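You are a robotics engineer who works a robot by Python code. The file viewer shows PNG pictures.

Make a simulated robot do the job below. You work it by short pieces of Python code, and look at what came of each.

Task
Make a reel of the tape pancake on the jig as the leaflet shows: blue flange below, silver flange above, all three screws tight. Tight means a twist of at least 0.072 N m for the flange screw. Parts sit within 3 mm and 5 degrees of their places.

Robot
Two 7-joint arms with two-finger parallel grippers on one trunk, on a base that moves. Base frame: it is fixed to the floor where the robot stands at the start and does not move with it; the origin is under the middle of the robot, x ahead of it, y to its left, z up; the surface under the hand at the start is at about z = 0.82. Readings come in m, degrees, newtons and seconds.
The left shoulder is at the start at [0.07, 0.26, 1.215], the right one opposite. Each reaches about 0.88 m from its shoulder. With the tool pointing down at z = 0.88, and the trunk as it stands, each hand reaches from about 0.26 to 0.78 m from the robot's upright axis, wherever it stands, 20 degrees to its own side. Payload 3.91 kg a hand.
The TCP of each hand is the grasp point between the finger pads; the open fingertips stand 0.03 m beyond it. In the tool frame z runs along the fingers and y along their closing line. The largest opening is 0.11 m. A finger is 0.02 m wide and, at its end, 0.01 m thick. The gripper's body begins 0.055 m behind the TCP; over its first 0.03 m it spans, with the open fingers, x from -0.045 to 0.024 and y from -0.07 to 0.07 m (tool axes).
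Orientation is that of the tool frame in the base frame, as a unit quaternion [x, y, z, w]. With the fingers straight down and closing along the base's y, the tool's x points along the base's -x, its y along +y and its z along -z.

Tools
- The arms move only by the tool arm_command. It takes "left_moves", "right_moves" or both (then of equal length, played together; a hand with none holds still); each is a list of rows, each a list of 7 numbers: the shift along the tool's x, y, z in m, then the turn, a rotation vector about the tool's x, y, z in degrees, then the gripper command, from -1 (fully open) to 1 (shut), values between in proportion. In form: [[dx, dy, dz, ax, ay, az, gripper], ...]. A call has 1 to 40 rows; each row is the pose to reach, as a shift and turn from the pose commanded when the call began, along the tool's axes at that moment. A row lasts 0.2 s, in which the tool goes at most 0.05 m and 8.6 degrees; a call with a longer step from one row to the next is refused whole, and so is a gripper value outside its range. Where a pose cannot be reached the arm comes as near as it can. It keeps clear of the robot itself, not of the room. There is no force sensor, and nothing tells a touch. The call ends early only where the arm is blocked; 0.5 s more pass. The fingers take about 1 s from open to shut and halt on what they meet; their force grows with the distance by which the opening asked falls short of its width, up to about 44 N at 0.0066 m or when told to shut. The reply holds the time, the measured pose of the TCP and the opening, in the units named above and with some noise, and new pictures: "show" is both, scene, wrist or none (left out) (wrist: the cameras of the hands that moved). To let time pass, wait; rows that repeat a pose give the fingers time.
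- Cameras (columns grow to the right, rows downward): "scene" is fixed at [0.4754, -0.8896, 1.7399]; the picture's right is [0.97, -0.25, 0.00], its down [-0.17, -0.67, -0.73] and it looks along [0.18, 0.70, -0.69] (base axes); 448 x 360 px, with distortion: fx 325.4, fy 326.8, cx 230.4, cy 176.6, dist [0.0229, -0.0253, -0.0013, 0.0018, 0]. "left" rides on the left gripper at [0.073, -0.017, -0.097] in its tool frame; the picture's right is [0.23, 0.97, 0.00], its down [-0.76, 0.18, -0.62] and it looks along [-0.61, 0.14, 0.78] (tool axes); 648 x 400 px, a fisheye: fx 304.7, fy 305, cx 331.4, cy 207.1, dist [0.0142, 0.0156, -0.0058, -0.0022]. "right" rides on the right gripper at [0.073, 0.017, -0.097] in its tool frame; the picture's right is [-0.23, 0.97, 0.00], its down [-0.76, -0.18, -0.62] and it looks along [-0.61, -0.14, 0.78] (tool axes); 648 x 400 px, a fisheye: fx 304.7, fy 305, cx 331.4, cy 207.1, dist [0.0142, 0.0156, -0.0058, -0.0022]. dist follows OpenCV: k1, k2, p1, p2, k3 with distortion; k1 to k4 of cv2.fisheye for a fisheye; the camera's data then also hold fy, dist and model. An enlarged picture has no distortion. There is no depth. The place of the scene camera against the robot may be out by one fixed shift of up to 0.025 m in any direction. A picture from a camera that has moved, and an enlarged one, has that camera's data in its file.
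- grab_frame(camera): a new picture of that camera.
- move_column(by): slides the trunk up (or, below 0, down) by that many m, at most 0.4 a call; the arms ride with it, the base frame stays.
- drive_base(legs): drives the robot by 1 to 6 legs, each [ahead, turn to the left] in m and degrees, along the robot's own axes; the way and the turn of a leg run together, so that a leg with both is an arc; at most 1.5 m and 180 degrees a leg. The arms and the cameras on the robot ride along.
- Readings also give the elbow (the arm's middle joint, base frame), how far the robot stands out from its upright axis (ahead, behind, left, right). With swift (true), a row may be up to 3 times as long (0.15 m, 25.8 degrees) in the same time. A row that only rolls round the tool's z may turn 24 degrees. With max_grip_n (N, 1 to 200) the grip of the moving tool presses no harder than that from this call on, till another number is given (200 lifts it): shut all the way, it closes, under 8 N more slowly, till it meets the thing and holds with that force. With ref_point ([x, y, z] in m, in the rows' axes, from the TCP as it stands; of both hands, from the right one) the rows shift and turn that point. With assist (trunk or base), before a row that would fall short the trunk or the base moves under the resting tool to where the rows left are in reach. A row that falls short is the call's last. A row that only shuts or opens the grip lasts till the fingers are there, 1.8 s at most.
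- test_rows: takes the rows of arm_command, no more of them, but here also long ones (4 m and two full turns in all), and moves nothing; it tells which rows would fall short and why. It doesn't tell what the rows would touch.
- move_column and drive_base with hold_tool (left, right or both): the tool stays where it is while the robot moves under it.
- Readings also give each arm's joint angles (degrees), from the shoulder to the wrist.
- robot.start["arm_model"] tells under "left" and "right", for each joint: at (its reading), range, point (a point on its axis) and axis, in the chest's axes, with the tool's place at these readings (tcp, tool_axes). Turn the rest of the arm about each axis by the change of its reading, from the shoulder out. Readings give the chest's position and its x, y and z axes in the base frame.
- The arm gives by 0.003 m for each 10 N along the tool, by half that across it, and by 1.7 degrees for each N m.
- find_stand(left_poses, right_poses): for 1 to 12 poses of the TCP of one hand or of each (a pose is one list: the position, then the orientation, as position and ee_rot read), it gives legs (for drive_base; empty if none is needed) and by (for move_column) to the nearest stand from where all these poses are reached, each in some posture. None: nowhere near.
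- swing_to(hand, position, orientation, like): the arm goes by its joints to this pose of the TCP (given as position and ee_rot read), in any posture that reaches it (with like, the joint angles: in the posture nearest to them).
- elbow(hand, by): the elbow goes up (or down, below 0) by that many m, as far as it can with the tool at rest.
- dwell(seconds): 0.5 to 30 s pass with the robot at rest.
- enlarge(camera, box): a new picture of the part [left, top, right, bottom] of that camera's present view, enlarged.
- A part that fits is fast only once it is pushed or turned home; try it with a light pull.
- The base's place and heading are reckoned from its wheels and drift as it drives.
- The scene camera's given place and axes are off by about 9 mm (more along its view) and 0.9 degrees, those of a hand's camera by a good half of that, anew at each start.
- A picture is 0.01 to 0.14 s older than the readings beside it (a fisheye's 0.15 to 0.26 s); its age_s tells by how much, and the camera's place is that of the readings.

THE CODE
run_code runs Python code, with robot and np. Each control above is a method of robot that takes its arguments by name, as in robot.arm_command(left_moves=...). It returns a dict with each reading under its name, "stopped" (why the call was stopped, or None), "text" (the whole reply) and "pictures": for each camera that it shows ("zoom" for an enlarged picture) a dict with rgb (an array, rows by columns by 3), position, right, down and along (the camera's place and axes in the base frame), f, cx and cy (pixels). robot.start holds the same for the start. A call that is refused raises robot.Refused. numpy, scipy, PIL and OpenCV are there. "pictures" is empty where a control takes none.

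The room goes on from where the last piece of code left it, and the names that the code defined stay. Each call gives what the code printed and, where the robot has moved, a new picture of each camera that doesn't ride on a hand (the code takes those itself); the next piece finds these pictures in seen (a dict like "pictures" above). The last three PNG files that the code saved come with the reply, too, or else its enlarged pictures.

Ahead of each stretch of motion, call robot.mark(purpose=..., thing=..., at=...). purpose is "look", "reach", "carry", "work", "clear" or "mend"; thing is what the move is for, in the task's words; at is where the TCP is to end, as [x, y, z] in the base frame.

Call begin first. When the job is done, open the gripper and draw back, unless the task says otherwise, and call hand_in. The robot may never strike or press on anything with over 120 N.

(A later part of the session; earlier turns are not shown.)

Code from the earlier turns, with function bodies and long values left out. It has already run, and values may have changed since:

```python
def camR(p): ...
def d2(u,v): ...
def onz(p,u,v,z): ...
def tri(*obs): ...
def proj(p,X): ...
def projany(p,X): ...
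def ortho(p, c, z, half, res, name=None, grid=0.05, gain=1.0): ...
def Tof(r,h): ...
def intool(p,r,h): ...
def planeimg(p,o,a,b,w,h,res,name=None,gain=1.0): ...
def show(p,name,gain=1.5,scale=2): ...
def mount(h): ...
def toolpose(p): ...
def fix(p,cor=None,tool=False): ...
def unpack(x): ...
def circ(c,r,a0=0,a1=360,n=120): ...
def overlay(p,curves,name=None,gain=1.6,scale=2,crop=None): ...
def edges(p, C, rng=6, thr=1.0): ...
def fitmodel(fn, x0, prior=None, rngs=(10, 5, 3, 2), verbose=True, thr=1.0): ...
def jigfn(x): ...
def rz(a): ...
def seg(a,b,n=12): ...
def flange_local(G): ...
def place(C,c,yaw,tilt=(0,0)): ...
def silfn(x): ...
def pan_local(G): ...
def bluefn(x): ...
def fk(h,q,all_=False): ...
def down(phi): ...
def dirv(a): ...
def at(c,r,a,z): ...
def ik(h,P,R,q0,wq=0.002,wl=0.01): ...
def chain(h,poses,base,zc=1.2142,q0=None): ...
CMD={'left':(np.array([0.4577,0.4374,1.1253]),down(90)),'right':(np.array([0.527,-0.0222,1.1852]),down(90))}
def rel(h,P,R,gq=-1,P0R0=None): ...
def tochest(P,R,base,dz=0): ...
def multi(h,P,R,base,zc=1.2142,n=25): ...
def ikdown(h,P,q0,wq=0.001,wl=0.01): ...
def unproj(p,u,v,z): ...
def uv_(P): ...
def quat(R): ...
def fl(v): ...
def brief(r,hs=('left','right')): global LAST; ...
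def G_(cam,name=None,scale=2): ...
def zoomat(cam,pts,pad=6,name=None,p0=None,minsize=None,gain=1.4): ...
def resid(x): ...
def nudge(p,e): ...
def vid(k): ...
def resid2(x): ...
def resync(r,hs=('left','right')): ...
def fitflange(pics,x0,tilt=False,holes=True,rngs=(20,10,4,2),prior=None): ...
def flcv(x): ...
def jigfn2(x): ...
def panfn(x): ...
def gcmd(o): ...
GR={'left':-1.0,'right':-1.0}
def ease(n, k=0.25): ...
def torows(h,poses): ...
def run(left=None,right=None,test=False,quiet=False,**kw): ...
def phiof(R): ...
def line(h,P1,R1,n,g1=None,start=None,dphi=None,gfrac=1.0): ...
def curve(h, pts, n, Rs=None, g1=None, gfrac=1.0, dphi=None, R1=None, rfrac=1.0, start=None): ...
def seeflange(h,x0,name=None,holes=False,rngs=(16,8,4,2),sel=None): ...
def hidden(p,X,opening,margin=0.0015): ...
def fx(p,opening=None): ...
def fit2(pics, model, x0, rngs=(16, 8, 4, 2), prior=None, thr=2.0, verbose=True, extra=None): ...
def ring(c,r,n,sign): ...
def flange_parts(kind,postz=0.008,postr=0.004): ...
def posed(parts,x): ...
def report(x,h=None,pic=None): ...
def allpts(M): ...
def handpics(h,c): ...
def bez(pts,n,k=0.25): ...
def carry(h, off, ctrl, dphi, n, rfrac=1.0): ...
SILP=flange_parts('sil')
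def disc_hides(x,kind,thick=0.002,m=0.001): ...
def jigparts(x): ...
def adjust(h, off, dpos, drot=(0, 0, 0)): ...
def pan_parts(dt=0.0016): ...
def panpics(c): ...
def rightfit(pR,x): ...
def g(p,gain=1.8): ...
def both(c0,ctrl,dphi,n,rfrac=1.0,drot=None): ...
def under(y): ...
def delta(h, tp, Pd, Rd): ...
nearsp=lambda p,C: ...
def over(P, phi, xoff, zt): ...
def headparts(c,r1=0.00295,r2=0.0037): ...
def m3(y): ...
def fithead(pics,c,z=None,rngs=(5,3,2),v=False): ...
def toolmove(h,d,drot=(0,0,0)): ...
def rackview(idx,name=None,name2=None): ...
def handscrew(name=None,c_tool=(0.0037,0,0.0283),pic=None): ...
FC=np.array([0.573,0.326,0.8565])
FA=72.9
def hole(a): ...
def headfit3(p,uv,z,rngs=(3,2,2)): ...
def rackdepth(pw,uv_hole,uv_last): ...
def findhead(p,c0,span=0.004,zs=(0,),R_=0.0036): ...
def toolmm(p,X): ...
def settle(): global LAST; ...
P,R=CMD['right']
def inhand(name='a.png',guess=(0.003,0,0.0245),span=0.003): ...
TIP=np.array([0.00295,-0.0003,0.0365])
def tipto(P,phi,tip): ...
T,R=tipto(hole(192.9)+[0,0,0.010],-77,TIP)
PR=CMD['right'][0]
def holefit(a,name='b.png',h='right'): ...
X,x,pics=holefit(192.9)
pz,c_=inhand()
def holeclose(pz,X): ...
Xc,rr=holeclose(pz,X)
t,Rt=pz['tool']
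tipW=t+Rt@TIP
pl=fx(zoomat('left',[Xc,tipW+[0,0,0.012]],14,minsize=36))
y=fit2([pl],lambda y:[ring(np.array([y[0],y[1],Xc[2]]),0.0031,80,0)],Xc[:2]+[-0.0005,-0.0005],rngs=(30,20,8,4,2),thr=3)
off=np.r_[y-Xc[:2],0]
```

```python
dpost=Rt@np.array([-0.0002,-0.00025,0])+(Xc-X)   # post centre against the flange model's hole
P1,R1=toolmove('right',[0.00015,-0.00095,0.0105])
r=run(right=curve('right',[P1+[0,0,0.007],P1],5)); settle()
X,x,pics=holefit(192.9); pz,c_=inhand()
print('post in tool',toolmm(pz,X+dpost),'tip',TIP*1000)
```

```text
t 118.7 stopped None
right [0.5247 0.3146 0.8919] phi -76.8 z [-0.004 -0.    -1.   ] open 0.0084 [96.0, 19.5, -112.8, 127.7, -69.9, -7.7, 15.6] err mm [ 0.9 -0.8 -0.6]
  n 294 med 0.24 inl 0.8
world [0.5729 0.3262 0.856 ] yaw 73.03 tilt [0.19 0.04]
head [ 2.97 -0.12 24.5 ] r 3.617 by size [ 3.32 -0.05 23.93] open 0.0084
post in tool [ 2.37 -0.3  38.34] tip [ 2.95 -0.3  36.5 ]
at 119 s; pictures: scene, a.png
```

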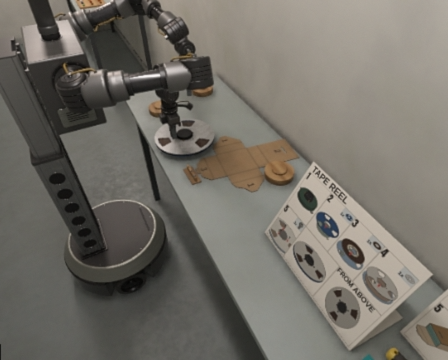

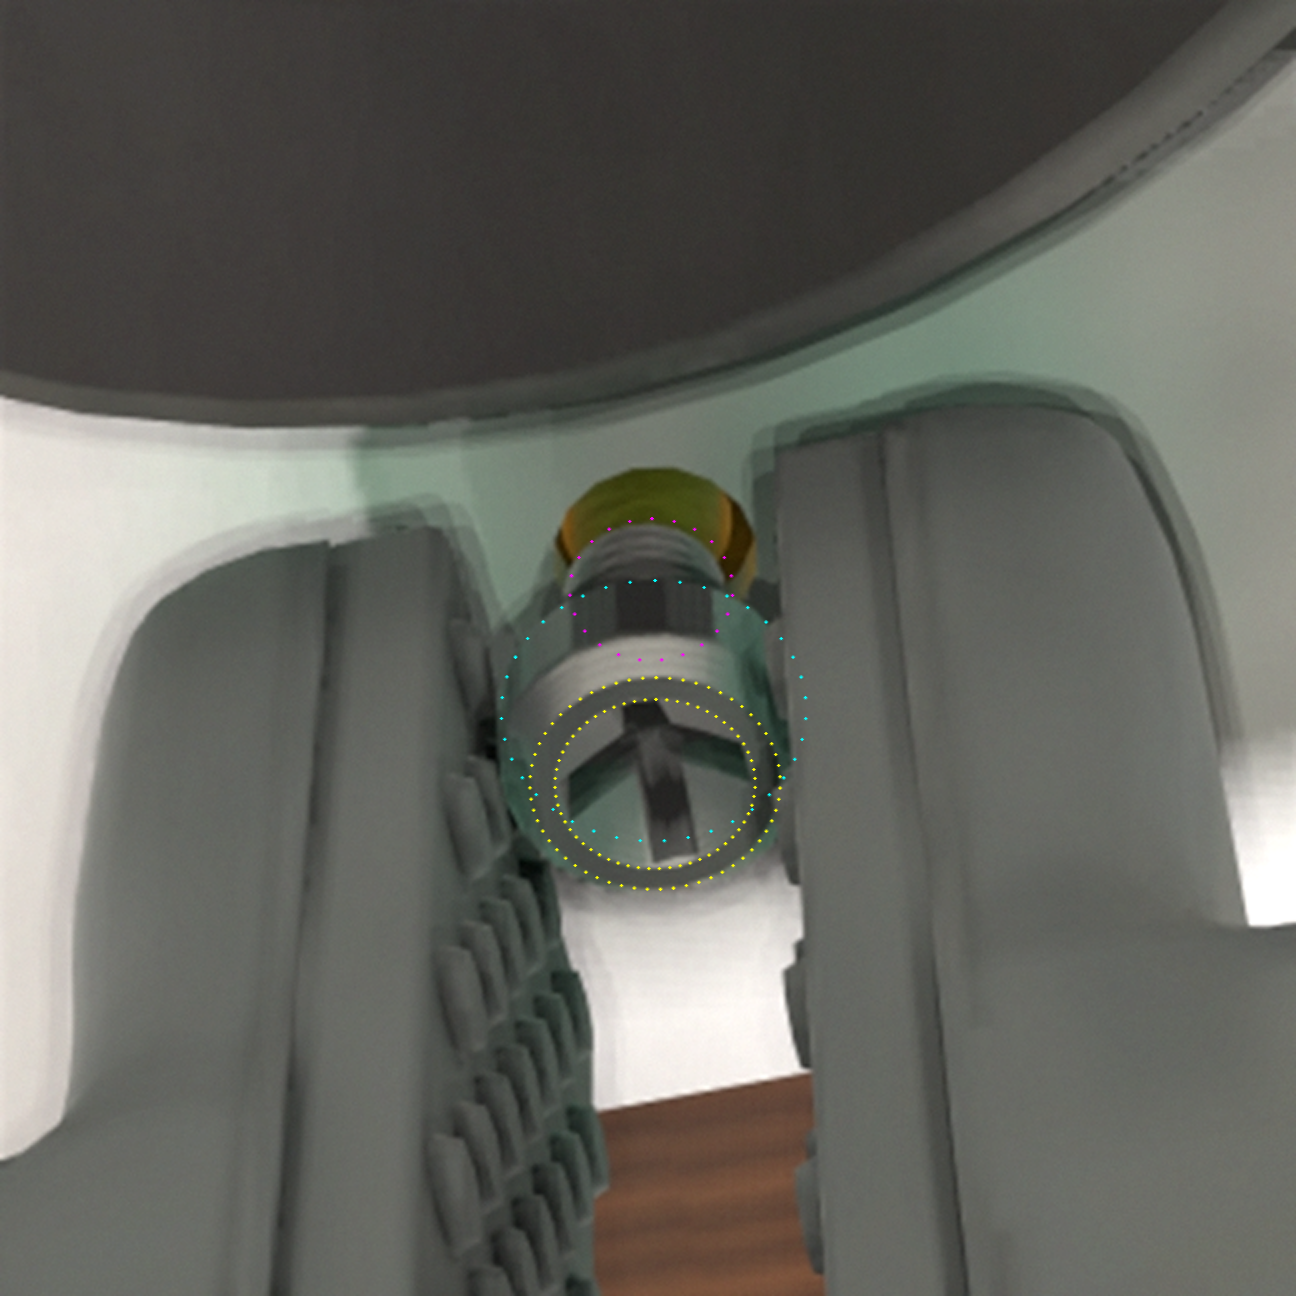

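```python
def twist(h,off,deg,n,dz=0.0,start=None):
    P0,R0=start[:2] if start else CMD[h]; gq=start[2] if start else GR[h]; c=P0+R0@off
    return [(c+[0,0,dz*s]-rz(-deg*s)@R0@off,rz(-deg*s)@R0,gq) for s in ease(n)]
P1,R1=toolmove('right',[-0.0006,0,0.0052])
robot.mark(purpose='work',thing='flange screw',at=fl(P1))
r=run(right=curve('right',[P1+[0,0,0.004],P1],5)); settle()
X,x,pics=holefit(192.9); pz,c_=inhand()
print('post in tool',toolmm(pz,X+dpost))
```

```text
t 120.5 stopped None
right [0.5244 0.3149 0.887 ] phi -76.8 z [-0.004 -0.    -1.   ] open 0.0084 [95.3, 19.4, -113.1, 127.2, -69.8, -8.4, 15.3] err mm [ 1.2 -0.4 -0.3]
  n 292 med 0.27 inl 0.79
world [0.5731 0.3263 0.8544] yaw 73.02 tilt [0.16 0.15]
head [ 2.97 -0.09 24.5 ] r 3.642 by size [ 3.82  0.09 23.14] open 0.0084
post in tool [ 2.78 -0.01 33.01]
at 121 s; pictures: scene, a.png
```

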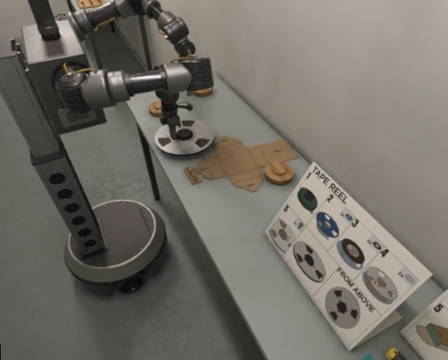

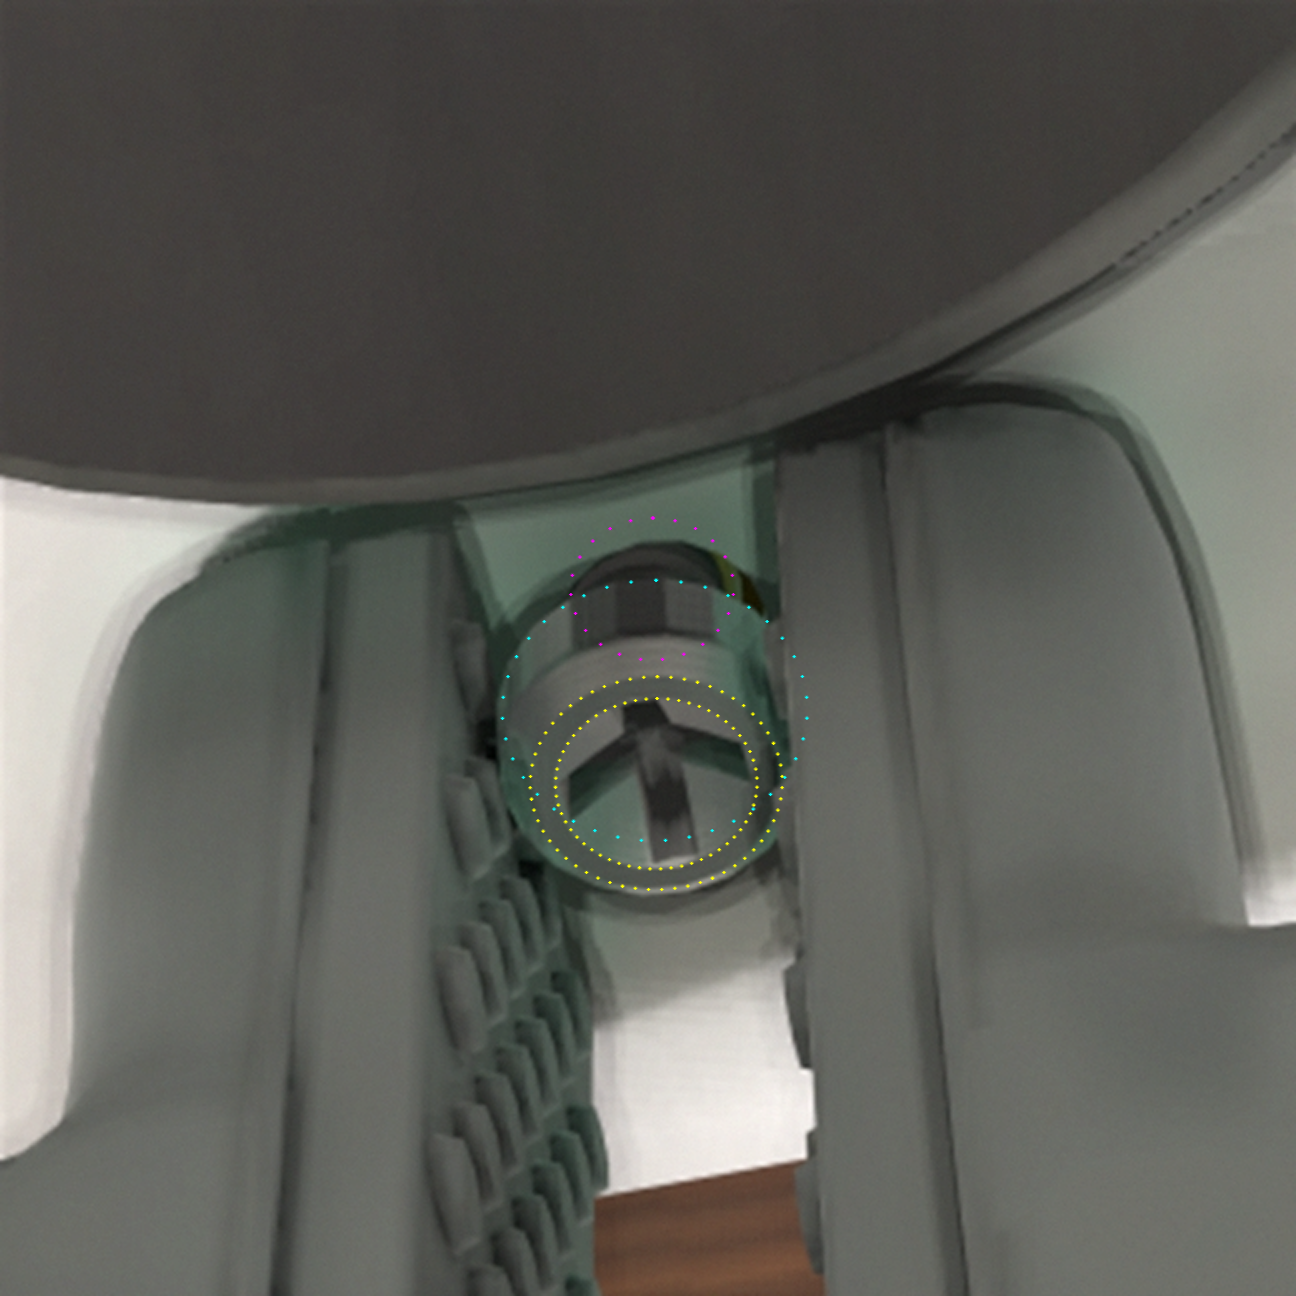

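```python
Rm=twist('right',TIP,17,4,-0.0006)
Rm+=twist('right',TIP,-12,3,0.0,start=(Rm[-1][0],Rm[-1][1],gcmd(0.0125)))[:0]
r=run(right=Rm); settle(); pz,c_=inhand('b.png')
P,R=CMD['right']
robot.mark(purpose='clear',thing='flange screw',at=fl(P+[0,0,0.02]))
r=run(right=[(P,R,gcmd(0.0125))],max_grip_n=7); settle()
pz,c_=inhand()
X,x,pics=holefit(192.9); print('post in tool',toolmm(pz,X+dpost))
```

```text
t 122.0 stopped None
right [0.5228 0.3154 0.8874] phi -93.9 z [-0.002 -0.002 -1.   ] open 0.0084 [94.7, 19.3, -112.4, 127.2, -70.6, -8.6, 32.7] err mm [-0.3 -0.7  0.7]
head [ 3.42 -0.08 24.5 ] r 3.603 by size [ 3.49 -0.07 24.38] open 0.0084
t 123.3 stopped None
right [0.5228 0.3156 0.8873] phi -93.8 z [-0.002 -0.002 -1.   ] open 0.0125 [94.7, 19.3, -112.4, 127.2, -70.5, -8.6, 32.5] err mm [-0.3 -0.5  0.6]
head [ 3.34  0.07 24.5 ] r 3.599 by size [ 3.32  0.07 24.53] open 0.0125
  n 374 med 0.28 inl 0.72
world [0.5721 0.3262 0.8554] yaw 72.86 tilt [0.19 0.06]
post in tool [ 2.79  0.15 32.5 ]
at 124 s; pictures: scene, b.png, a.png
```

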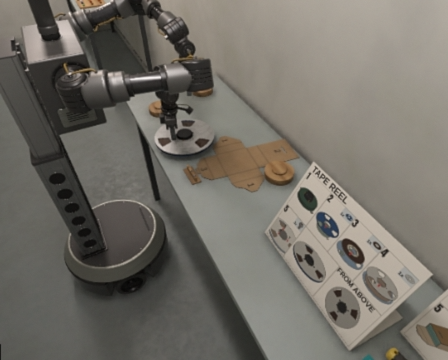

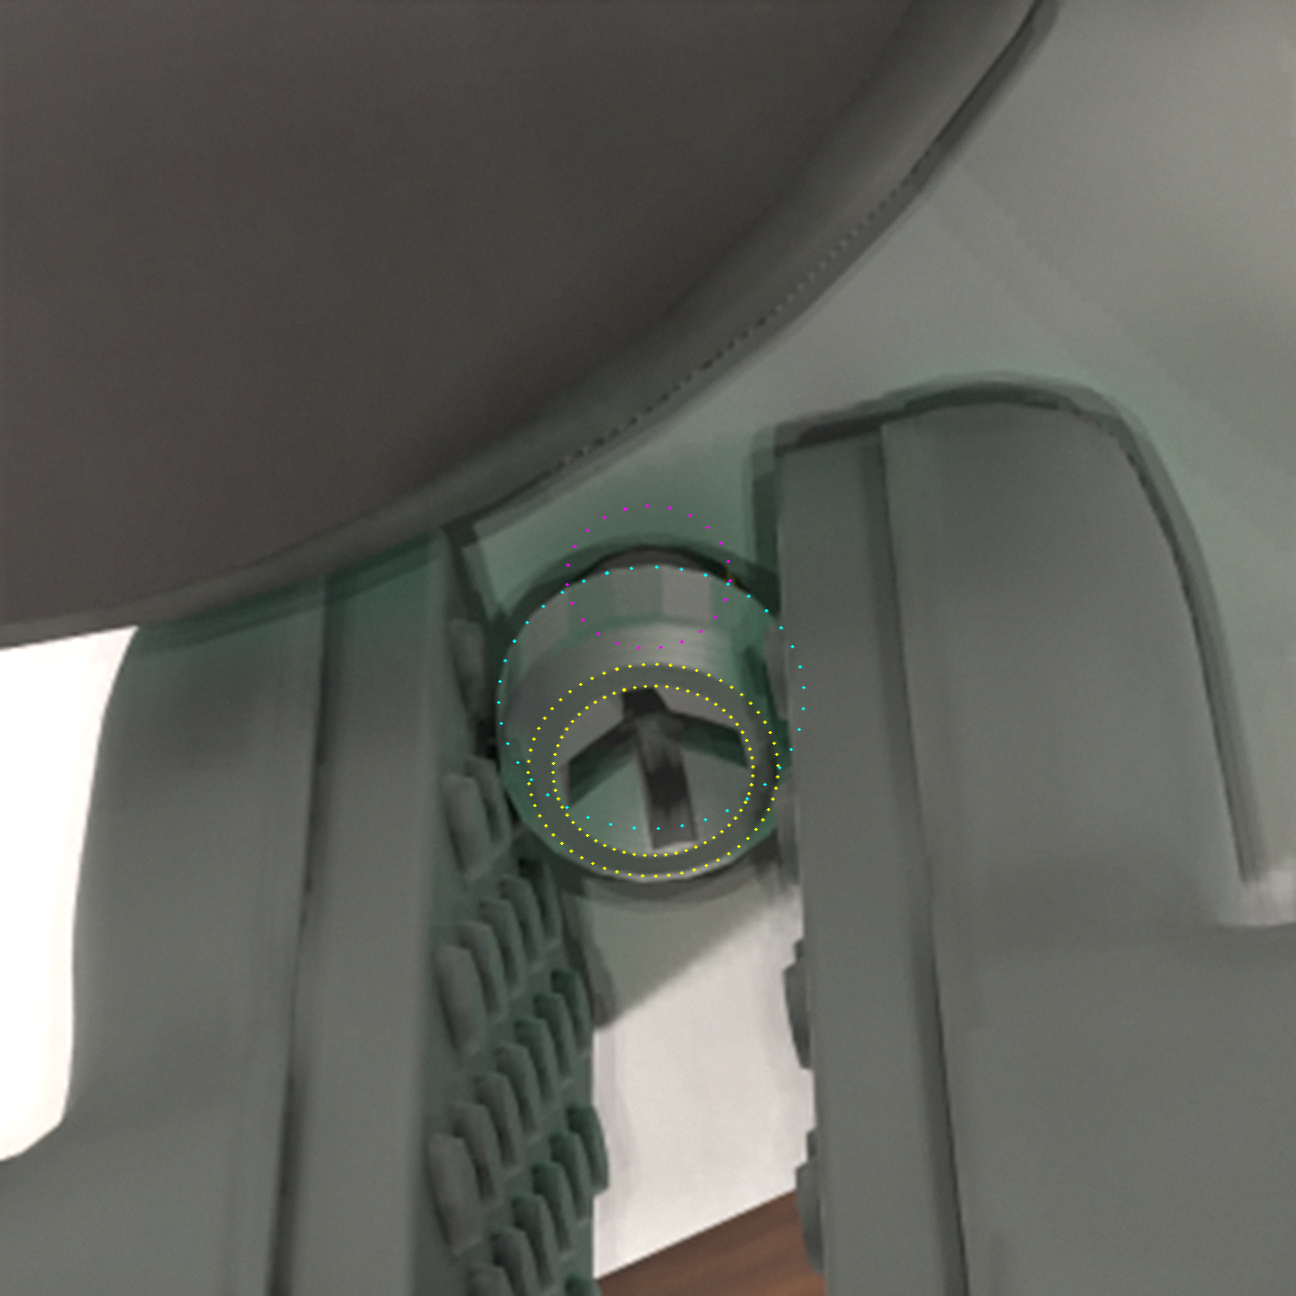

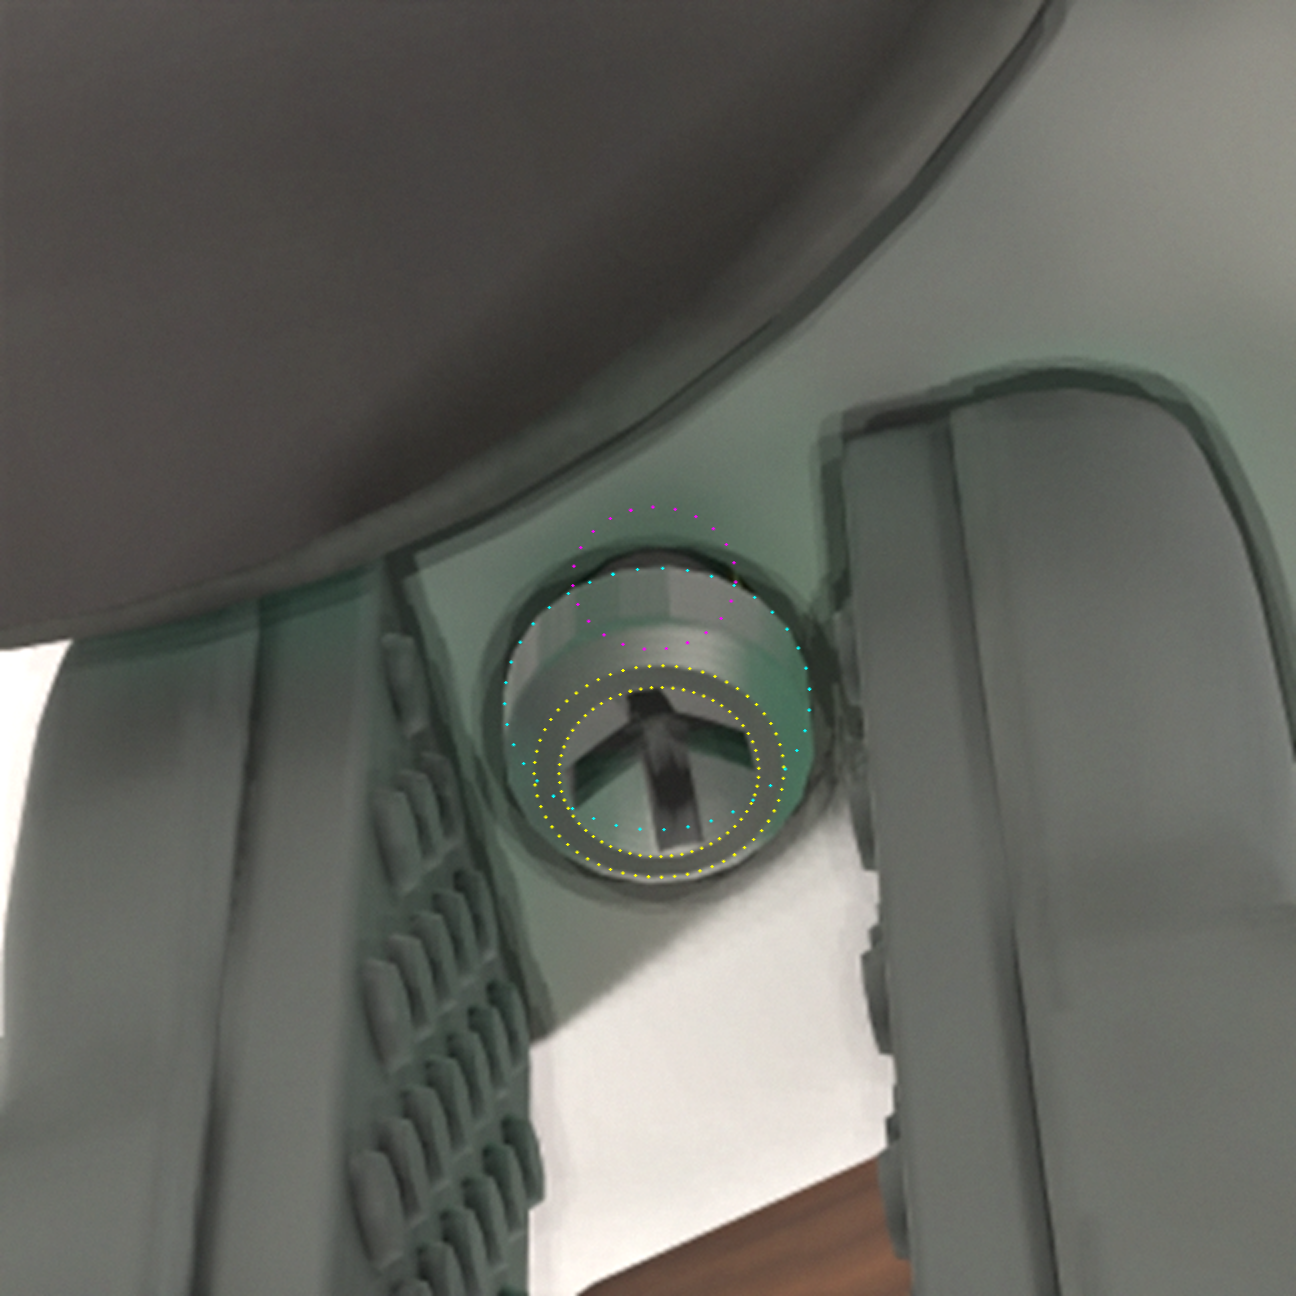

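```python
SCR=np.array([[0.558,0.1234,0.8488],[0.5646,0.0942,0.8488],[0.5712,0.0649,0.8488]])
PR,RR=CMD['right']; T,R=over(SCR[1],-77,0.003,0.887)
Rm=line('right',PR+[0,0,0.012],RR,3)
Rm=curve('right',[PR+[0,0,0.06],PR+[-0.004,0,0.045],T+[0,0.0,0.045],T],18,R1=R,g1=gcmd(0.016))
print(np.array([p[0]-PR for p in Rm[:6]])*1000)
robot.mark(purpose='reach',thing='flange screw',at=fl(T-[0,0,0.01]))
r=run(right=Rm); settle()
q0=G_('right'); pz=handscrew(); pw=fx(zoomat('right',np.vstack([SCR+0.014,SCR-0.014]),10,'b.png',p0=q0,gain=1.6))
c_,rr,cs=findhead(pz,SCR[1],0.003); print(toolmm(pz,c_),rr,toolmm(pz,cs)); overlay(pz,[allpts(headparts(c_,rr*0.8,rr))],'a.png')
pl=fx(zoomat('left',[hole(192.9)+[0,0,0.004]],14,'c.png',minsize=30))
```

```text
[[ -0.002   -0.0008   2.2091]
 [ -0.0255  -0.0541   8.836 ]
 [ -0.0516  -0.8239  19.8469]
 [  0.554   -7.0286  33.6871]
 [  3.0314 -24.2719  41.4244]
 [  6.1763 -43.7798  43.4368]]
t 128.0 stopped None
right [0.564  0.0922 0.887 ] phi -76.7 z [-0.002 -0.002 -1.   ] open 0.0154 [99.1, 59.9, -118.3, 130.4, -71.3, -9.5, -22.2] err mm [ 2.3 -1.3  0. ]
[ 3.31 -0.37 38.84] 0.0035778717646869477 [ 2.86 -0.47 39.66]
at 129 s; pictures: scene, b.png, a.png, c.png
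```

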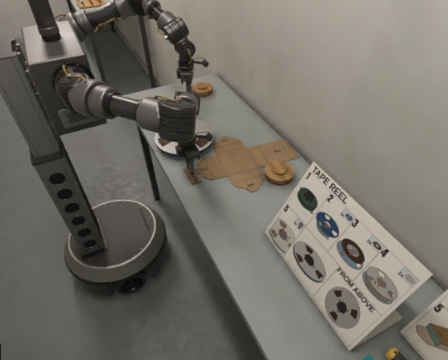

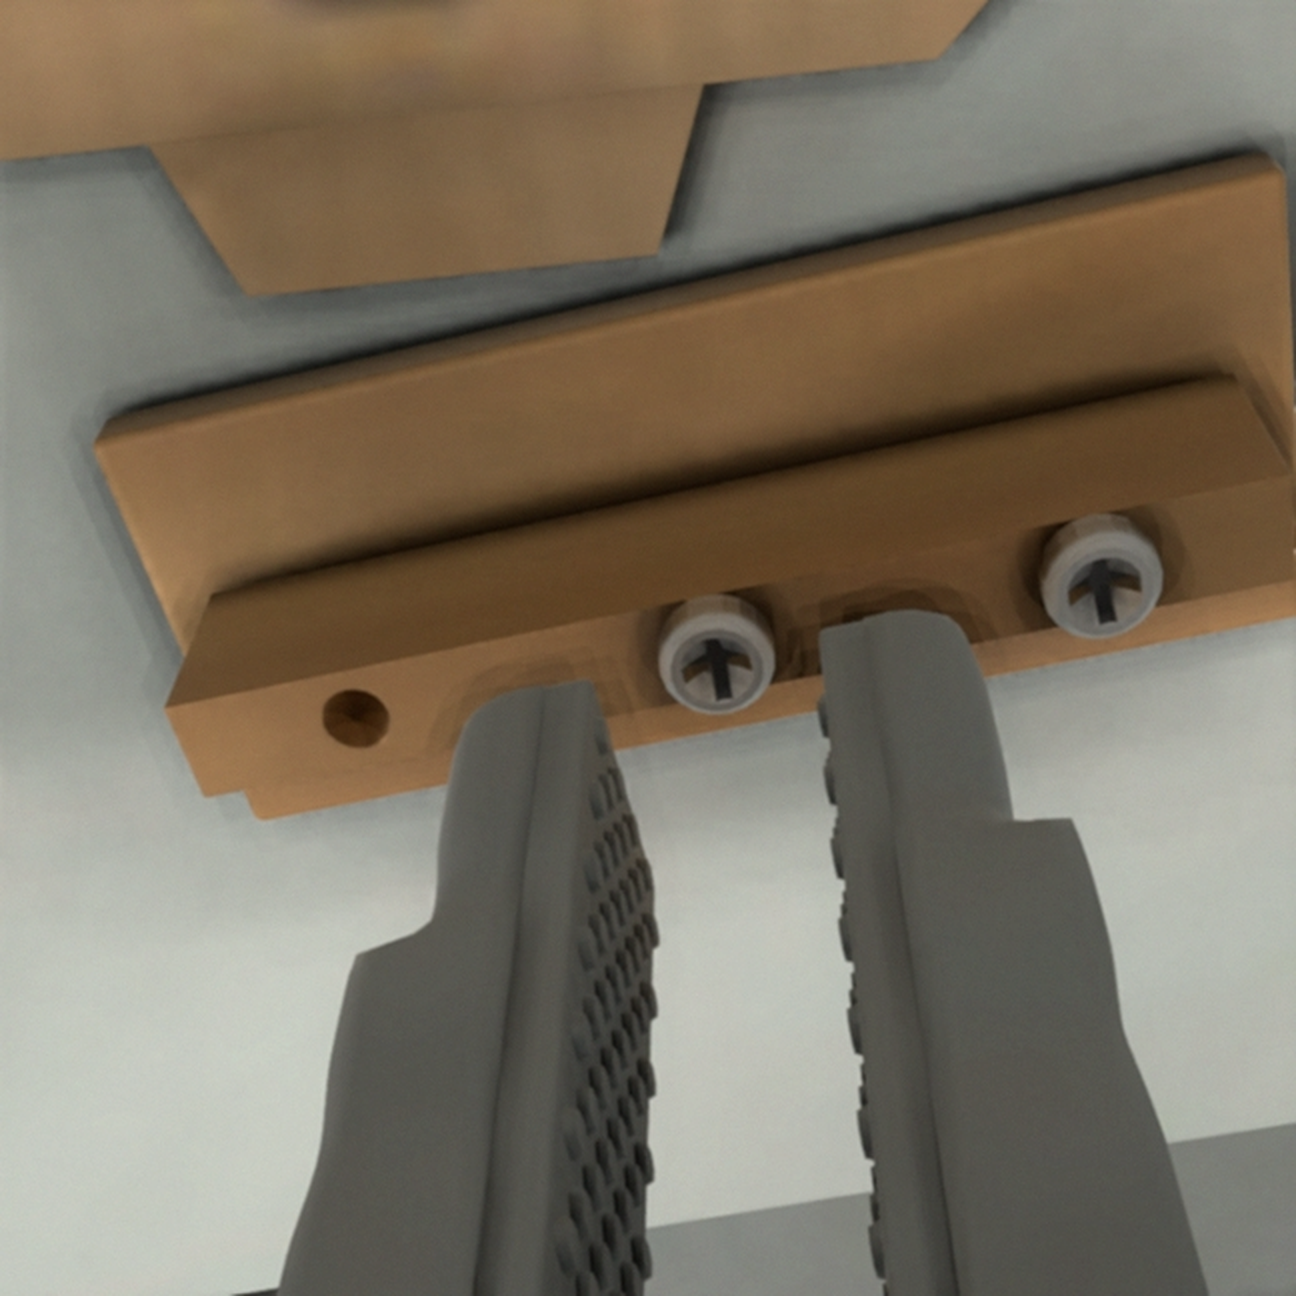

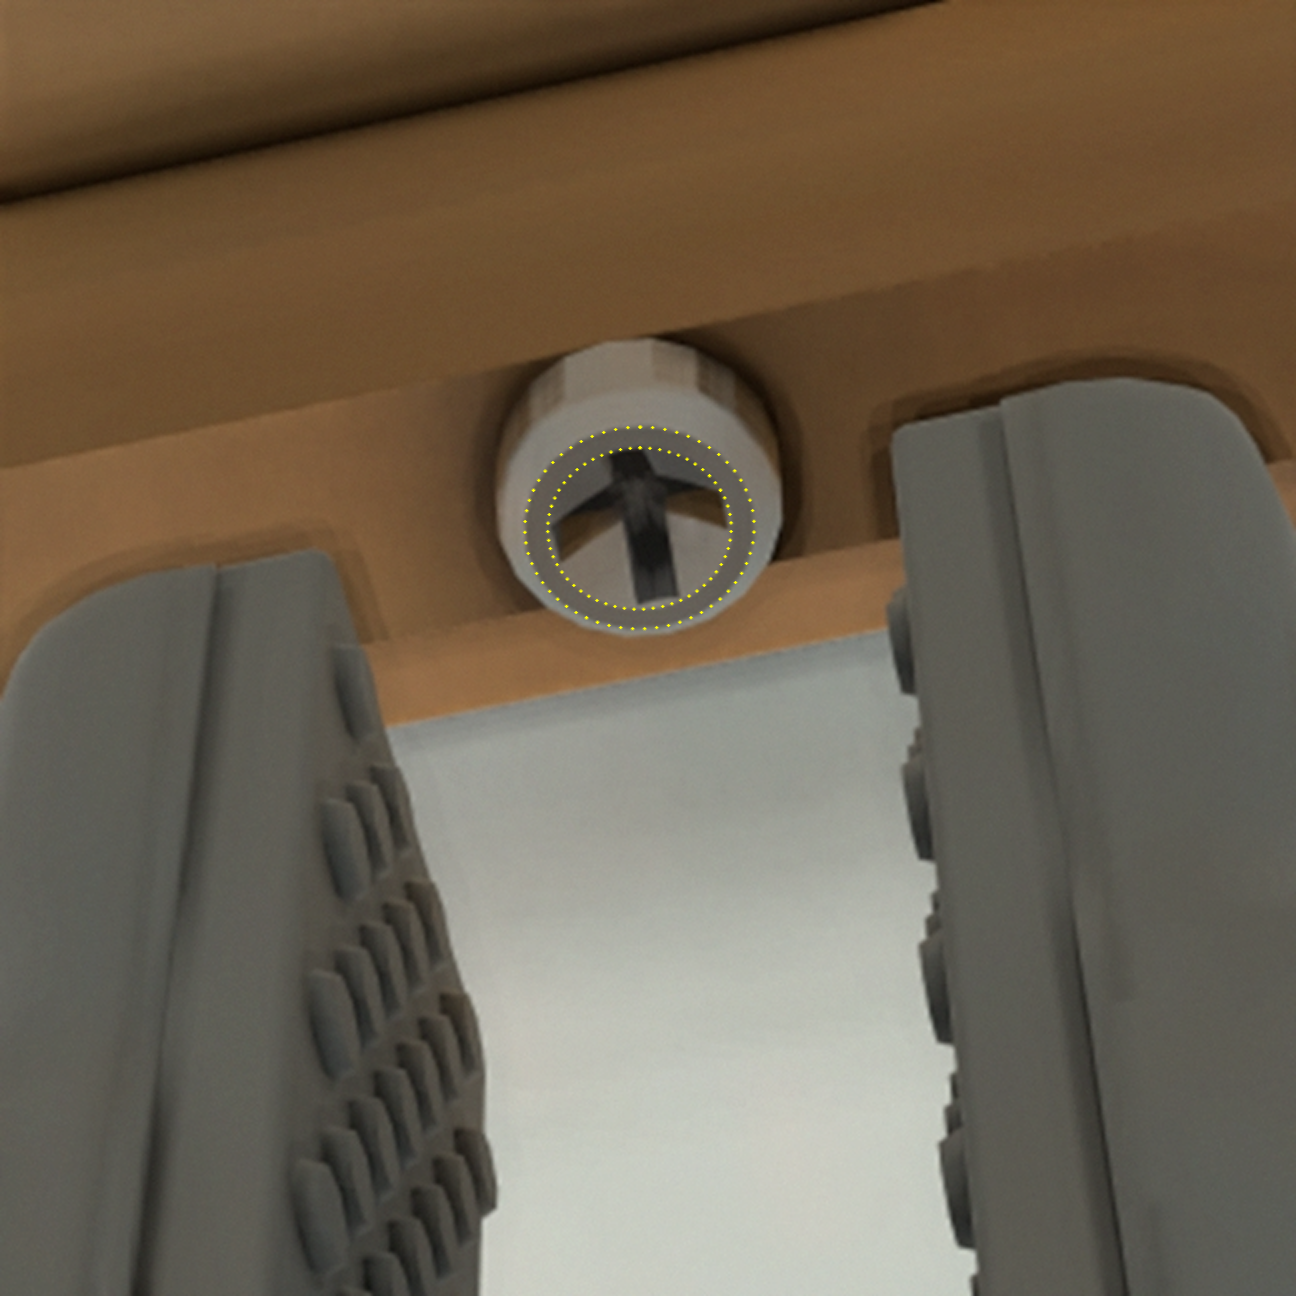

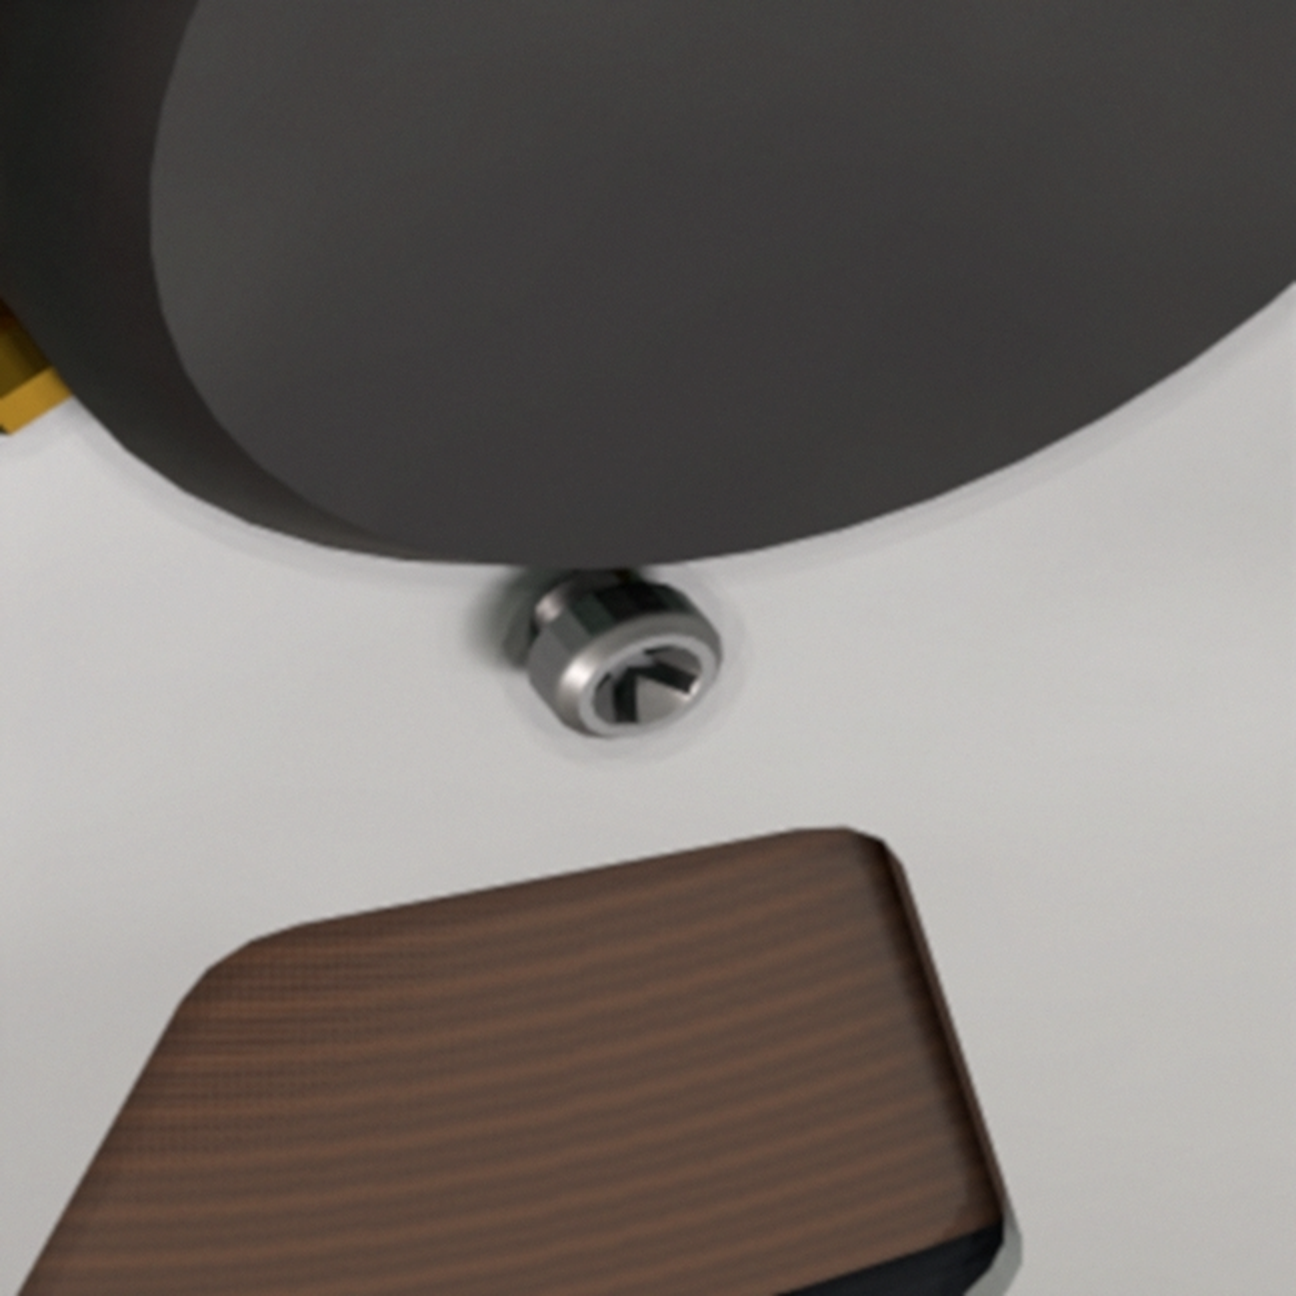

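```python
import inspect
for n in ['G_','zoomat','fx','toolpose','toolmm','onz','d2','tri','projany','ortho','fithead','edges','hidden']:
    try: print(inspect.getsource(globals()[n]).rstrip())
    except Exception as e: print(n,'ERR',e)
pz,c_=inhand('a.png',(0.0033,-0.0004,0.0388))
```

```text
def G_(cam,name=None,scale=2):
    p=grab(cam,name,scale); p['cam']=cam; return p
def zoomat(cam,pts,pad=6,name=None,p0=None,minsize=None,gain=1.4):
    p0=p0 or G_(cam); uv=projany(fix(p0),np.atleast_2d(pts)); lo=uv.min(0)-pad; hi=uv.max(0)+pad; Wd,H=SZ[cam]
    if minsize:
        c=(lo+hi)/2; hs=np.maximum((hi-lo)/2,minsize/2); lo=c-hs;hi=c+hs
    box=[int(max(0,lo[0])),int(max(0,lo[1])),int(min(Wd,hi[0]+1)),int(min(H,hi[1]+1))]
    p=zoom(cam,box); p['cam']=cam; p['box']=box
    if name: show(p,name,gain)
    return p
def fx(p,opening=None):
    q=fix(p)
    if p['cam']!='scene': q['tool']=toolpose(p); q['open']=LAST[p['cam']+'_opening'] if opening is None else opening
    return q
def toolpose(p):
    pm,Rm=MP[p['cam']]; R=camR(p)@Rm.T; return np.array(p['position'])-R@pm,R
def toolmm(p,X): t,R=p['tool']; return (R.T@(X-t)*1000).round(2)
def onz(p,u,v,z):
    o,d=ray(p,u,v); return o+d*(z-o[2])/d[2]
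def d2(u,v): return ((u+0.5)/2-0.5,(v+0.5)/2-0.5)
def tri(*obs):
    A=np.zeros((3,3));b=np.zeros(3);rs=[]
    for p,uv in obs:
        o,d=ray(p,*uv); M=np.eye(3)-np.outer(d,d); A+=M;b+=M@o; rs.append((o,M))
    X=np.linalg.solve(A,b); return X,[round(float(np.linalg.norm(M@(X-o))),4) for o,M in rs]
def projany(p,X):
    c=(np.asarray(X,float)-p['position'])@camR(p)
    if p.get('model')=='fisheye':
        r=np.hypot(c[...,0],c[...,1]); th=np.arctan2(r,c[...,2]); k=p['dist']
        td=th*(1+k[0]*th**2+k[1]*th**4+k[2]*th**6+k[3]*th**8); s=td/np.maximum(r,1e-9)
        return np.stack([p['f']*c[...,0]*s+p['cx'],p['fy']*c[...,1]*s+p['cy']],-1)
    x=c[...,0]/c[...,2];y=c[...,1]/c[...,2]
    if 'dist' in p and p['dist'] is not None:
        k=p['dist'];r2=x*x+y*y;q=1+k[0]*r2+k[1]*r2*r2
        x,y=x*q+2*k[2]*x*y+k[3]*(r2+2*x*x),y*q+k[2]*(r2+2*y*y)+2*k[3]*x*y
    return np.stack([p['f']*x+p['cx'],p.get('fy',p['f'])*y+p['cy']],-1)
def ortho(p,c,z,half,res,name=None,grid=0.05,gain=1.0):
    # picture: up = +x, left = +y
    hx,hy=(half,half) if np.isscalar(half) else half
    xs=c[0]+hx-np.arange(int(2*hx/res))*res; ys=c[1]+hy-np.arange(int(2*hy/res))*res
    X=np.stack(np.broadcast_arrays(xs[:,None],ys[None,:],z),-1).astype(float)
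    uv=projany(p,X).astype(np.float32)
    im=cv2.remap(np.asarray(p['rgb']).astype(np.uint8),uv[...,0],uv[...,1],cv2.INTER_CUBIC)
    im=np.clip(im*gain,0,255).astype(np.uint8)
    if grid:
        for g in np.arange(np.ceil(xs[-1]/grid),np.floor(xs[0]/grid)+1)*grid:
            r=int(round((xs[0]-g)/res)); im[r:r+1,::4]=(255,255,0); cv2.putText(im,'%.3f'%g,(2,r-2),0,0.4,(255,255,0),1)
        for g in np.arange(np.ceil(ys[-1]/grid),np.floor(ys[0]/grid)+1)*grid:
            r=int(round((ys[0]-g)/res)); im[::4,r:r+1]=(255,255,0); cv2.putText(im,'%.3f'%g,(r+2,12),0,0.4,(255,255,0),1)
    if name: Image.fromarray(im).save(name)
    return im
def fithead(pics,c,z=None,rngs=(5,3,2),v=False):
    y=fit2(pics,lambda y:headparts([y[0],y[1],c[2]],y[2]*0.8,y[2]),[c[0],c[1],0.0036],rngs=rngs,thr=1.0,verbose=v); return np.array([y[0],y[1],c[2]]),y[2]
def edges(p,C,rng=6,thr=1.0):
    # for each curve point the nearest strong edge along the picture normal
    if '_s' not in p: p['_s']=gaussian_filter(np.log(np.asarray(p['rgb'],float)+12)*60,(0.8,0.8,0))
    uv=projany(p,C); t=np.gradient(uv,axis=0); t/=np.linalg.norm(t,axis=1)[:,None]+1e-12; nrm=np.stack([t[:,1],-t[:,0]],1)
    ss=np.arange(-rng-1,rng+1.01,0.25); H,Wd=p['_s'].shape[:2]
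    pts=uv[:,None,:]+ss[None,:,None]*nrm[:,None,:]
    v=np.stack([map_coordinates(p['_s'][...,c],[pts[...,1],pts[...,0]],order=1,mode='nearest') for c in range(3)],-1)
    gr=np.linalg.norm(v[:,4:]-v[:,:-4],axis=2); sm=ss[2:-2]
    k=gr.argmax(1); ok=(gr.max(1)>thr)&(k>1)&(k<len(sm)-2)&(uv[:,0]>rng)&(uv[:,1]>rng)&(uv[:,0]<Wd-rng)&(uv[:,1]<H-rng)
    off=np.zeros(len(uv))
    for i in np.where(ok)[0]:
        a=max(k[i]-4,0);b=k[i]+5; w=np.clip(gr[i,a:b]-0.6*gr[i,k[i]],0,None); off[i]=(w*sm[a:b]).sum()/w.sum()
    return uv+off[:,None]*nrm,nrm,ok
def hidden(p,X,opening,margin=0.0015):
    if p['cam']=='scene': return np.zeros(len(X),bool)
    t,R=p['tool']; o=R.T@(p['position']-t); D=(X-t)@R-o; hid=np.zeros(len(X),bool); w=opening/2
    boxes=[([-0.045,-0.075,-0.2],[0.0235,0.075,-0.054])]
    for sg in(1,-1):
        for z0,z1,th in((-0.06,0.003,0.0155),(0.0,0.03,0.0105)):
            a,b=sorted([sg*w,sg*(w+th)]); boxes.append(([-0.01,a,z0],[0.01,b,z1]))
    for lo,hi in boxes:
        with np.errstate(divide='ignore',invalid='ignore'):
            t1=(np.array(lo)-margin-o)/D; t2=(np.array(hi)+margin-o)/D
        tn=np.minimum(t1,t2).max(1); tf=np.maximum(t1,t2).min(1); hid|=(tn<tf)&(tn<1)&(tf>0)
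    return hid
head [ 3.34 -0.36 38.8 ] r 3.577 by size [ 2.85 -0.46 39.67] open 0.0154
at 129 s; pictures: a.png
```

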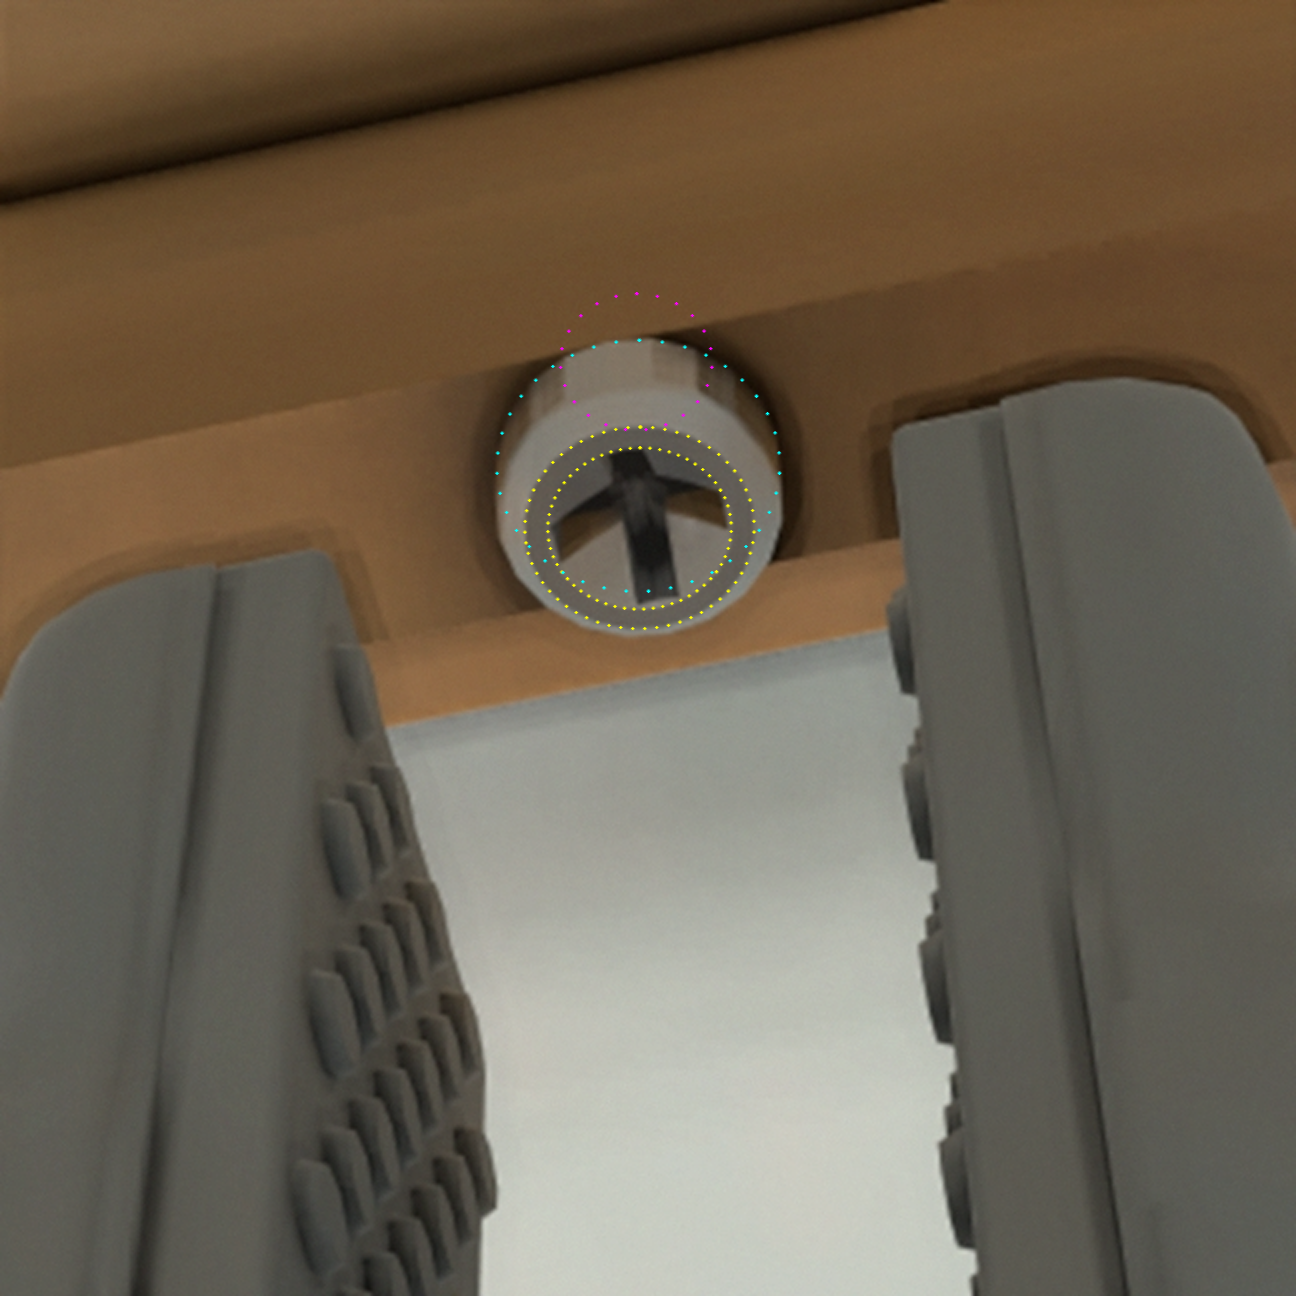

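```python
P,R=toolmove('right',[0.0001,-0.0004,0.011])
robot.mark(purpose='reach',thing='second flange screw',at=fl(P))
pa=line('right',P,R,4)
r=run(right=pa+[(P,R,1.0)],max_grip_n=7)
settle()
pz,c_=inhand('a.png',(0.003,0,0.0285))
```

```text
t 130.9 stopped None
right [0.5616 0.0926 0.877 ] phi -76.8 z [-0.002 -0.    -1.   ] open 0.0082 [97.2, 59.4, -118.5, 129.3, -70.2, -10.9, -22.9] err mm [-0.1 -1.3  1. ]
head [ 2.79 -0.2  28.5 ] r 3.61 by size [ 3.   -0.15 28.15] open 0.0082
at 131 s; pictures: scene, a.png
```

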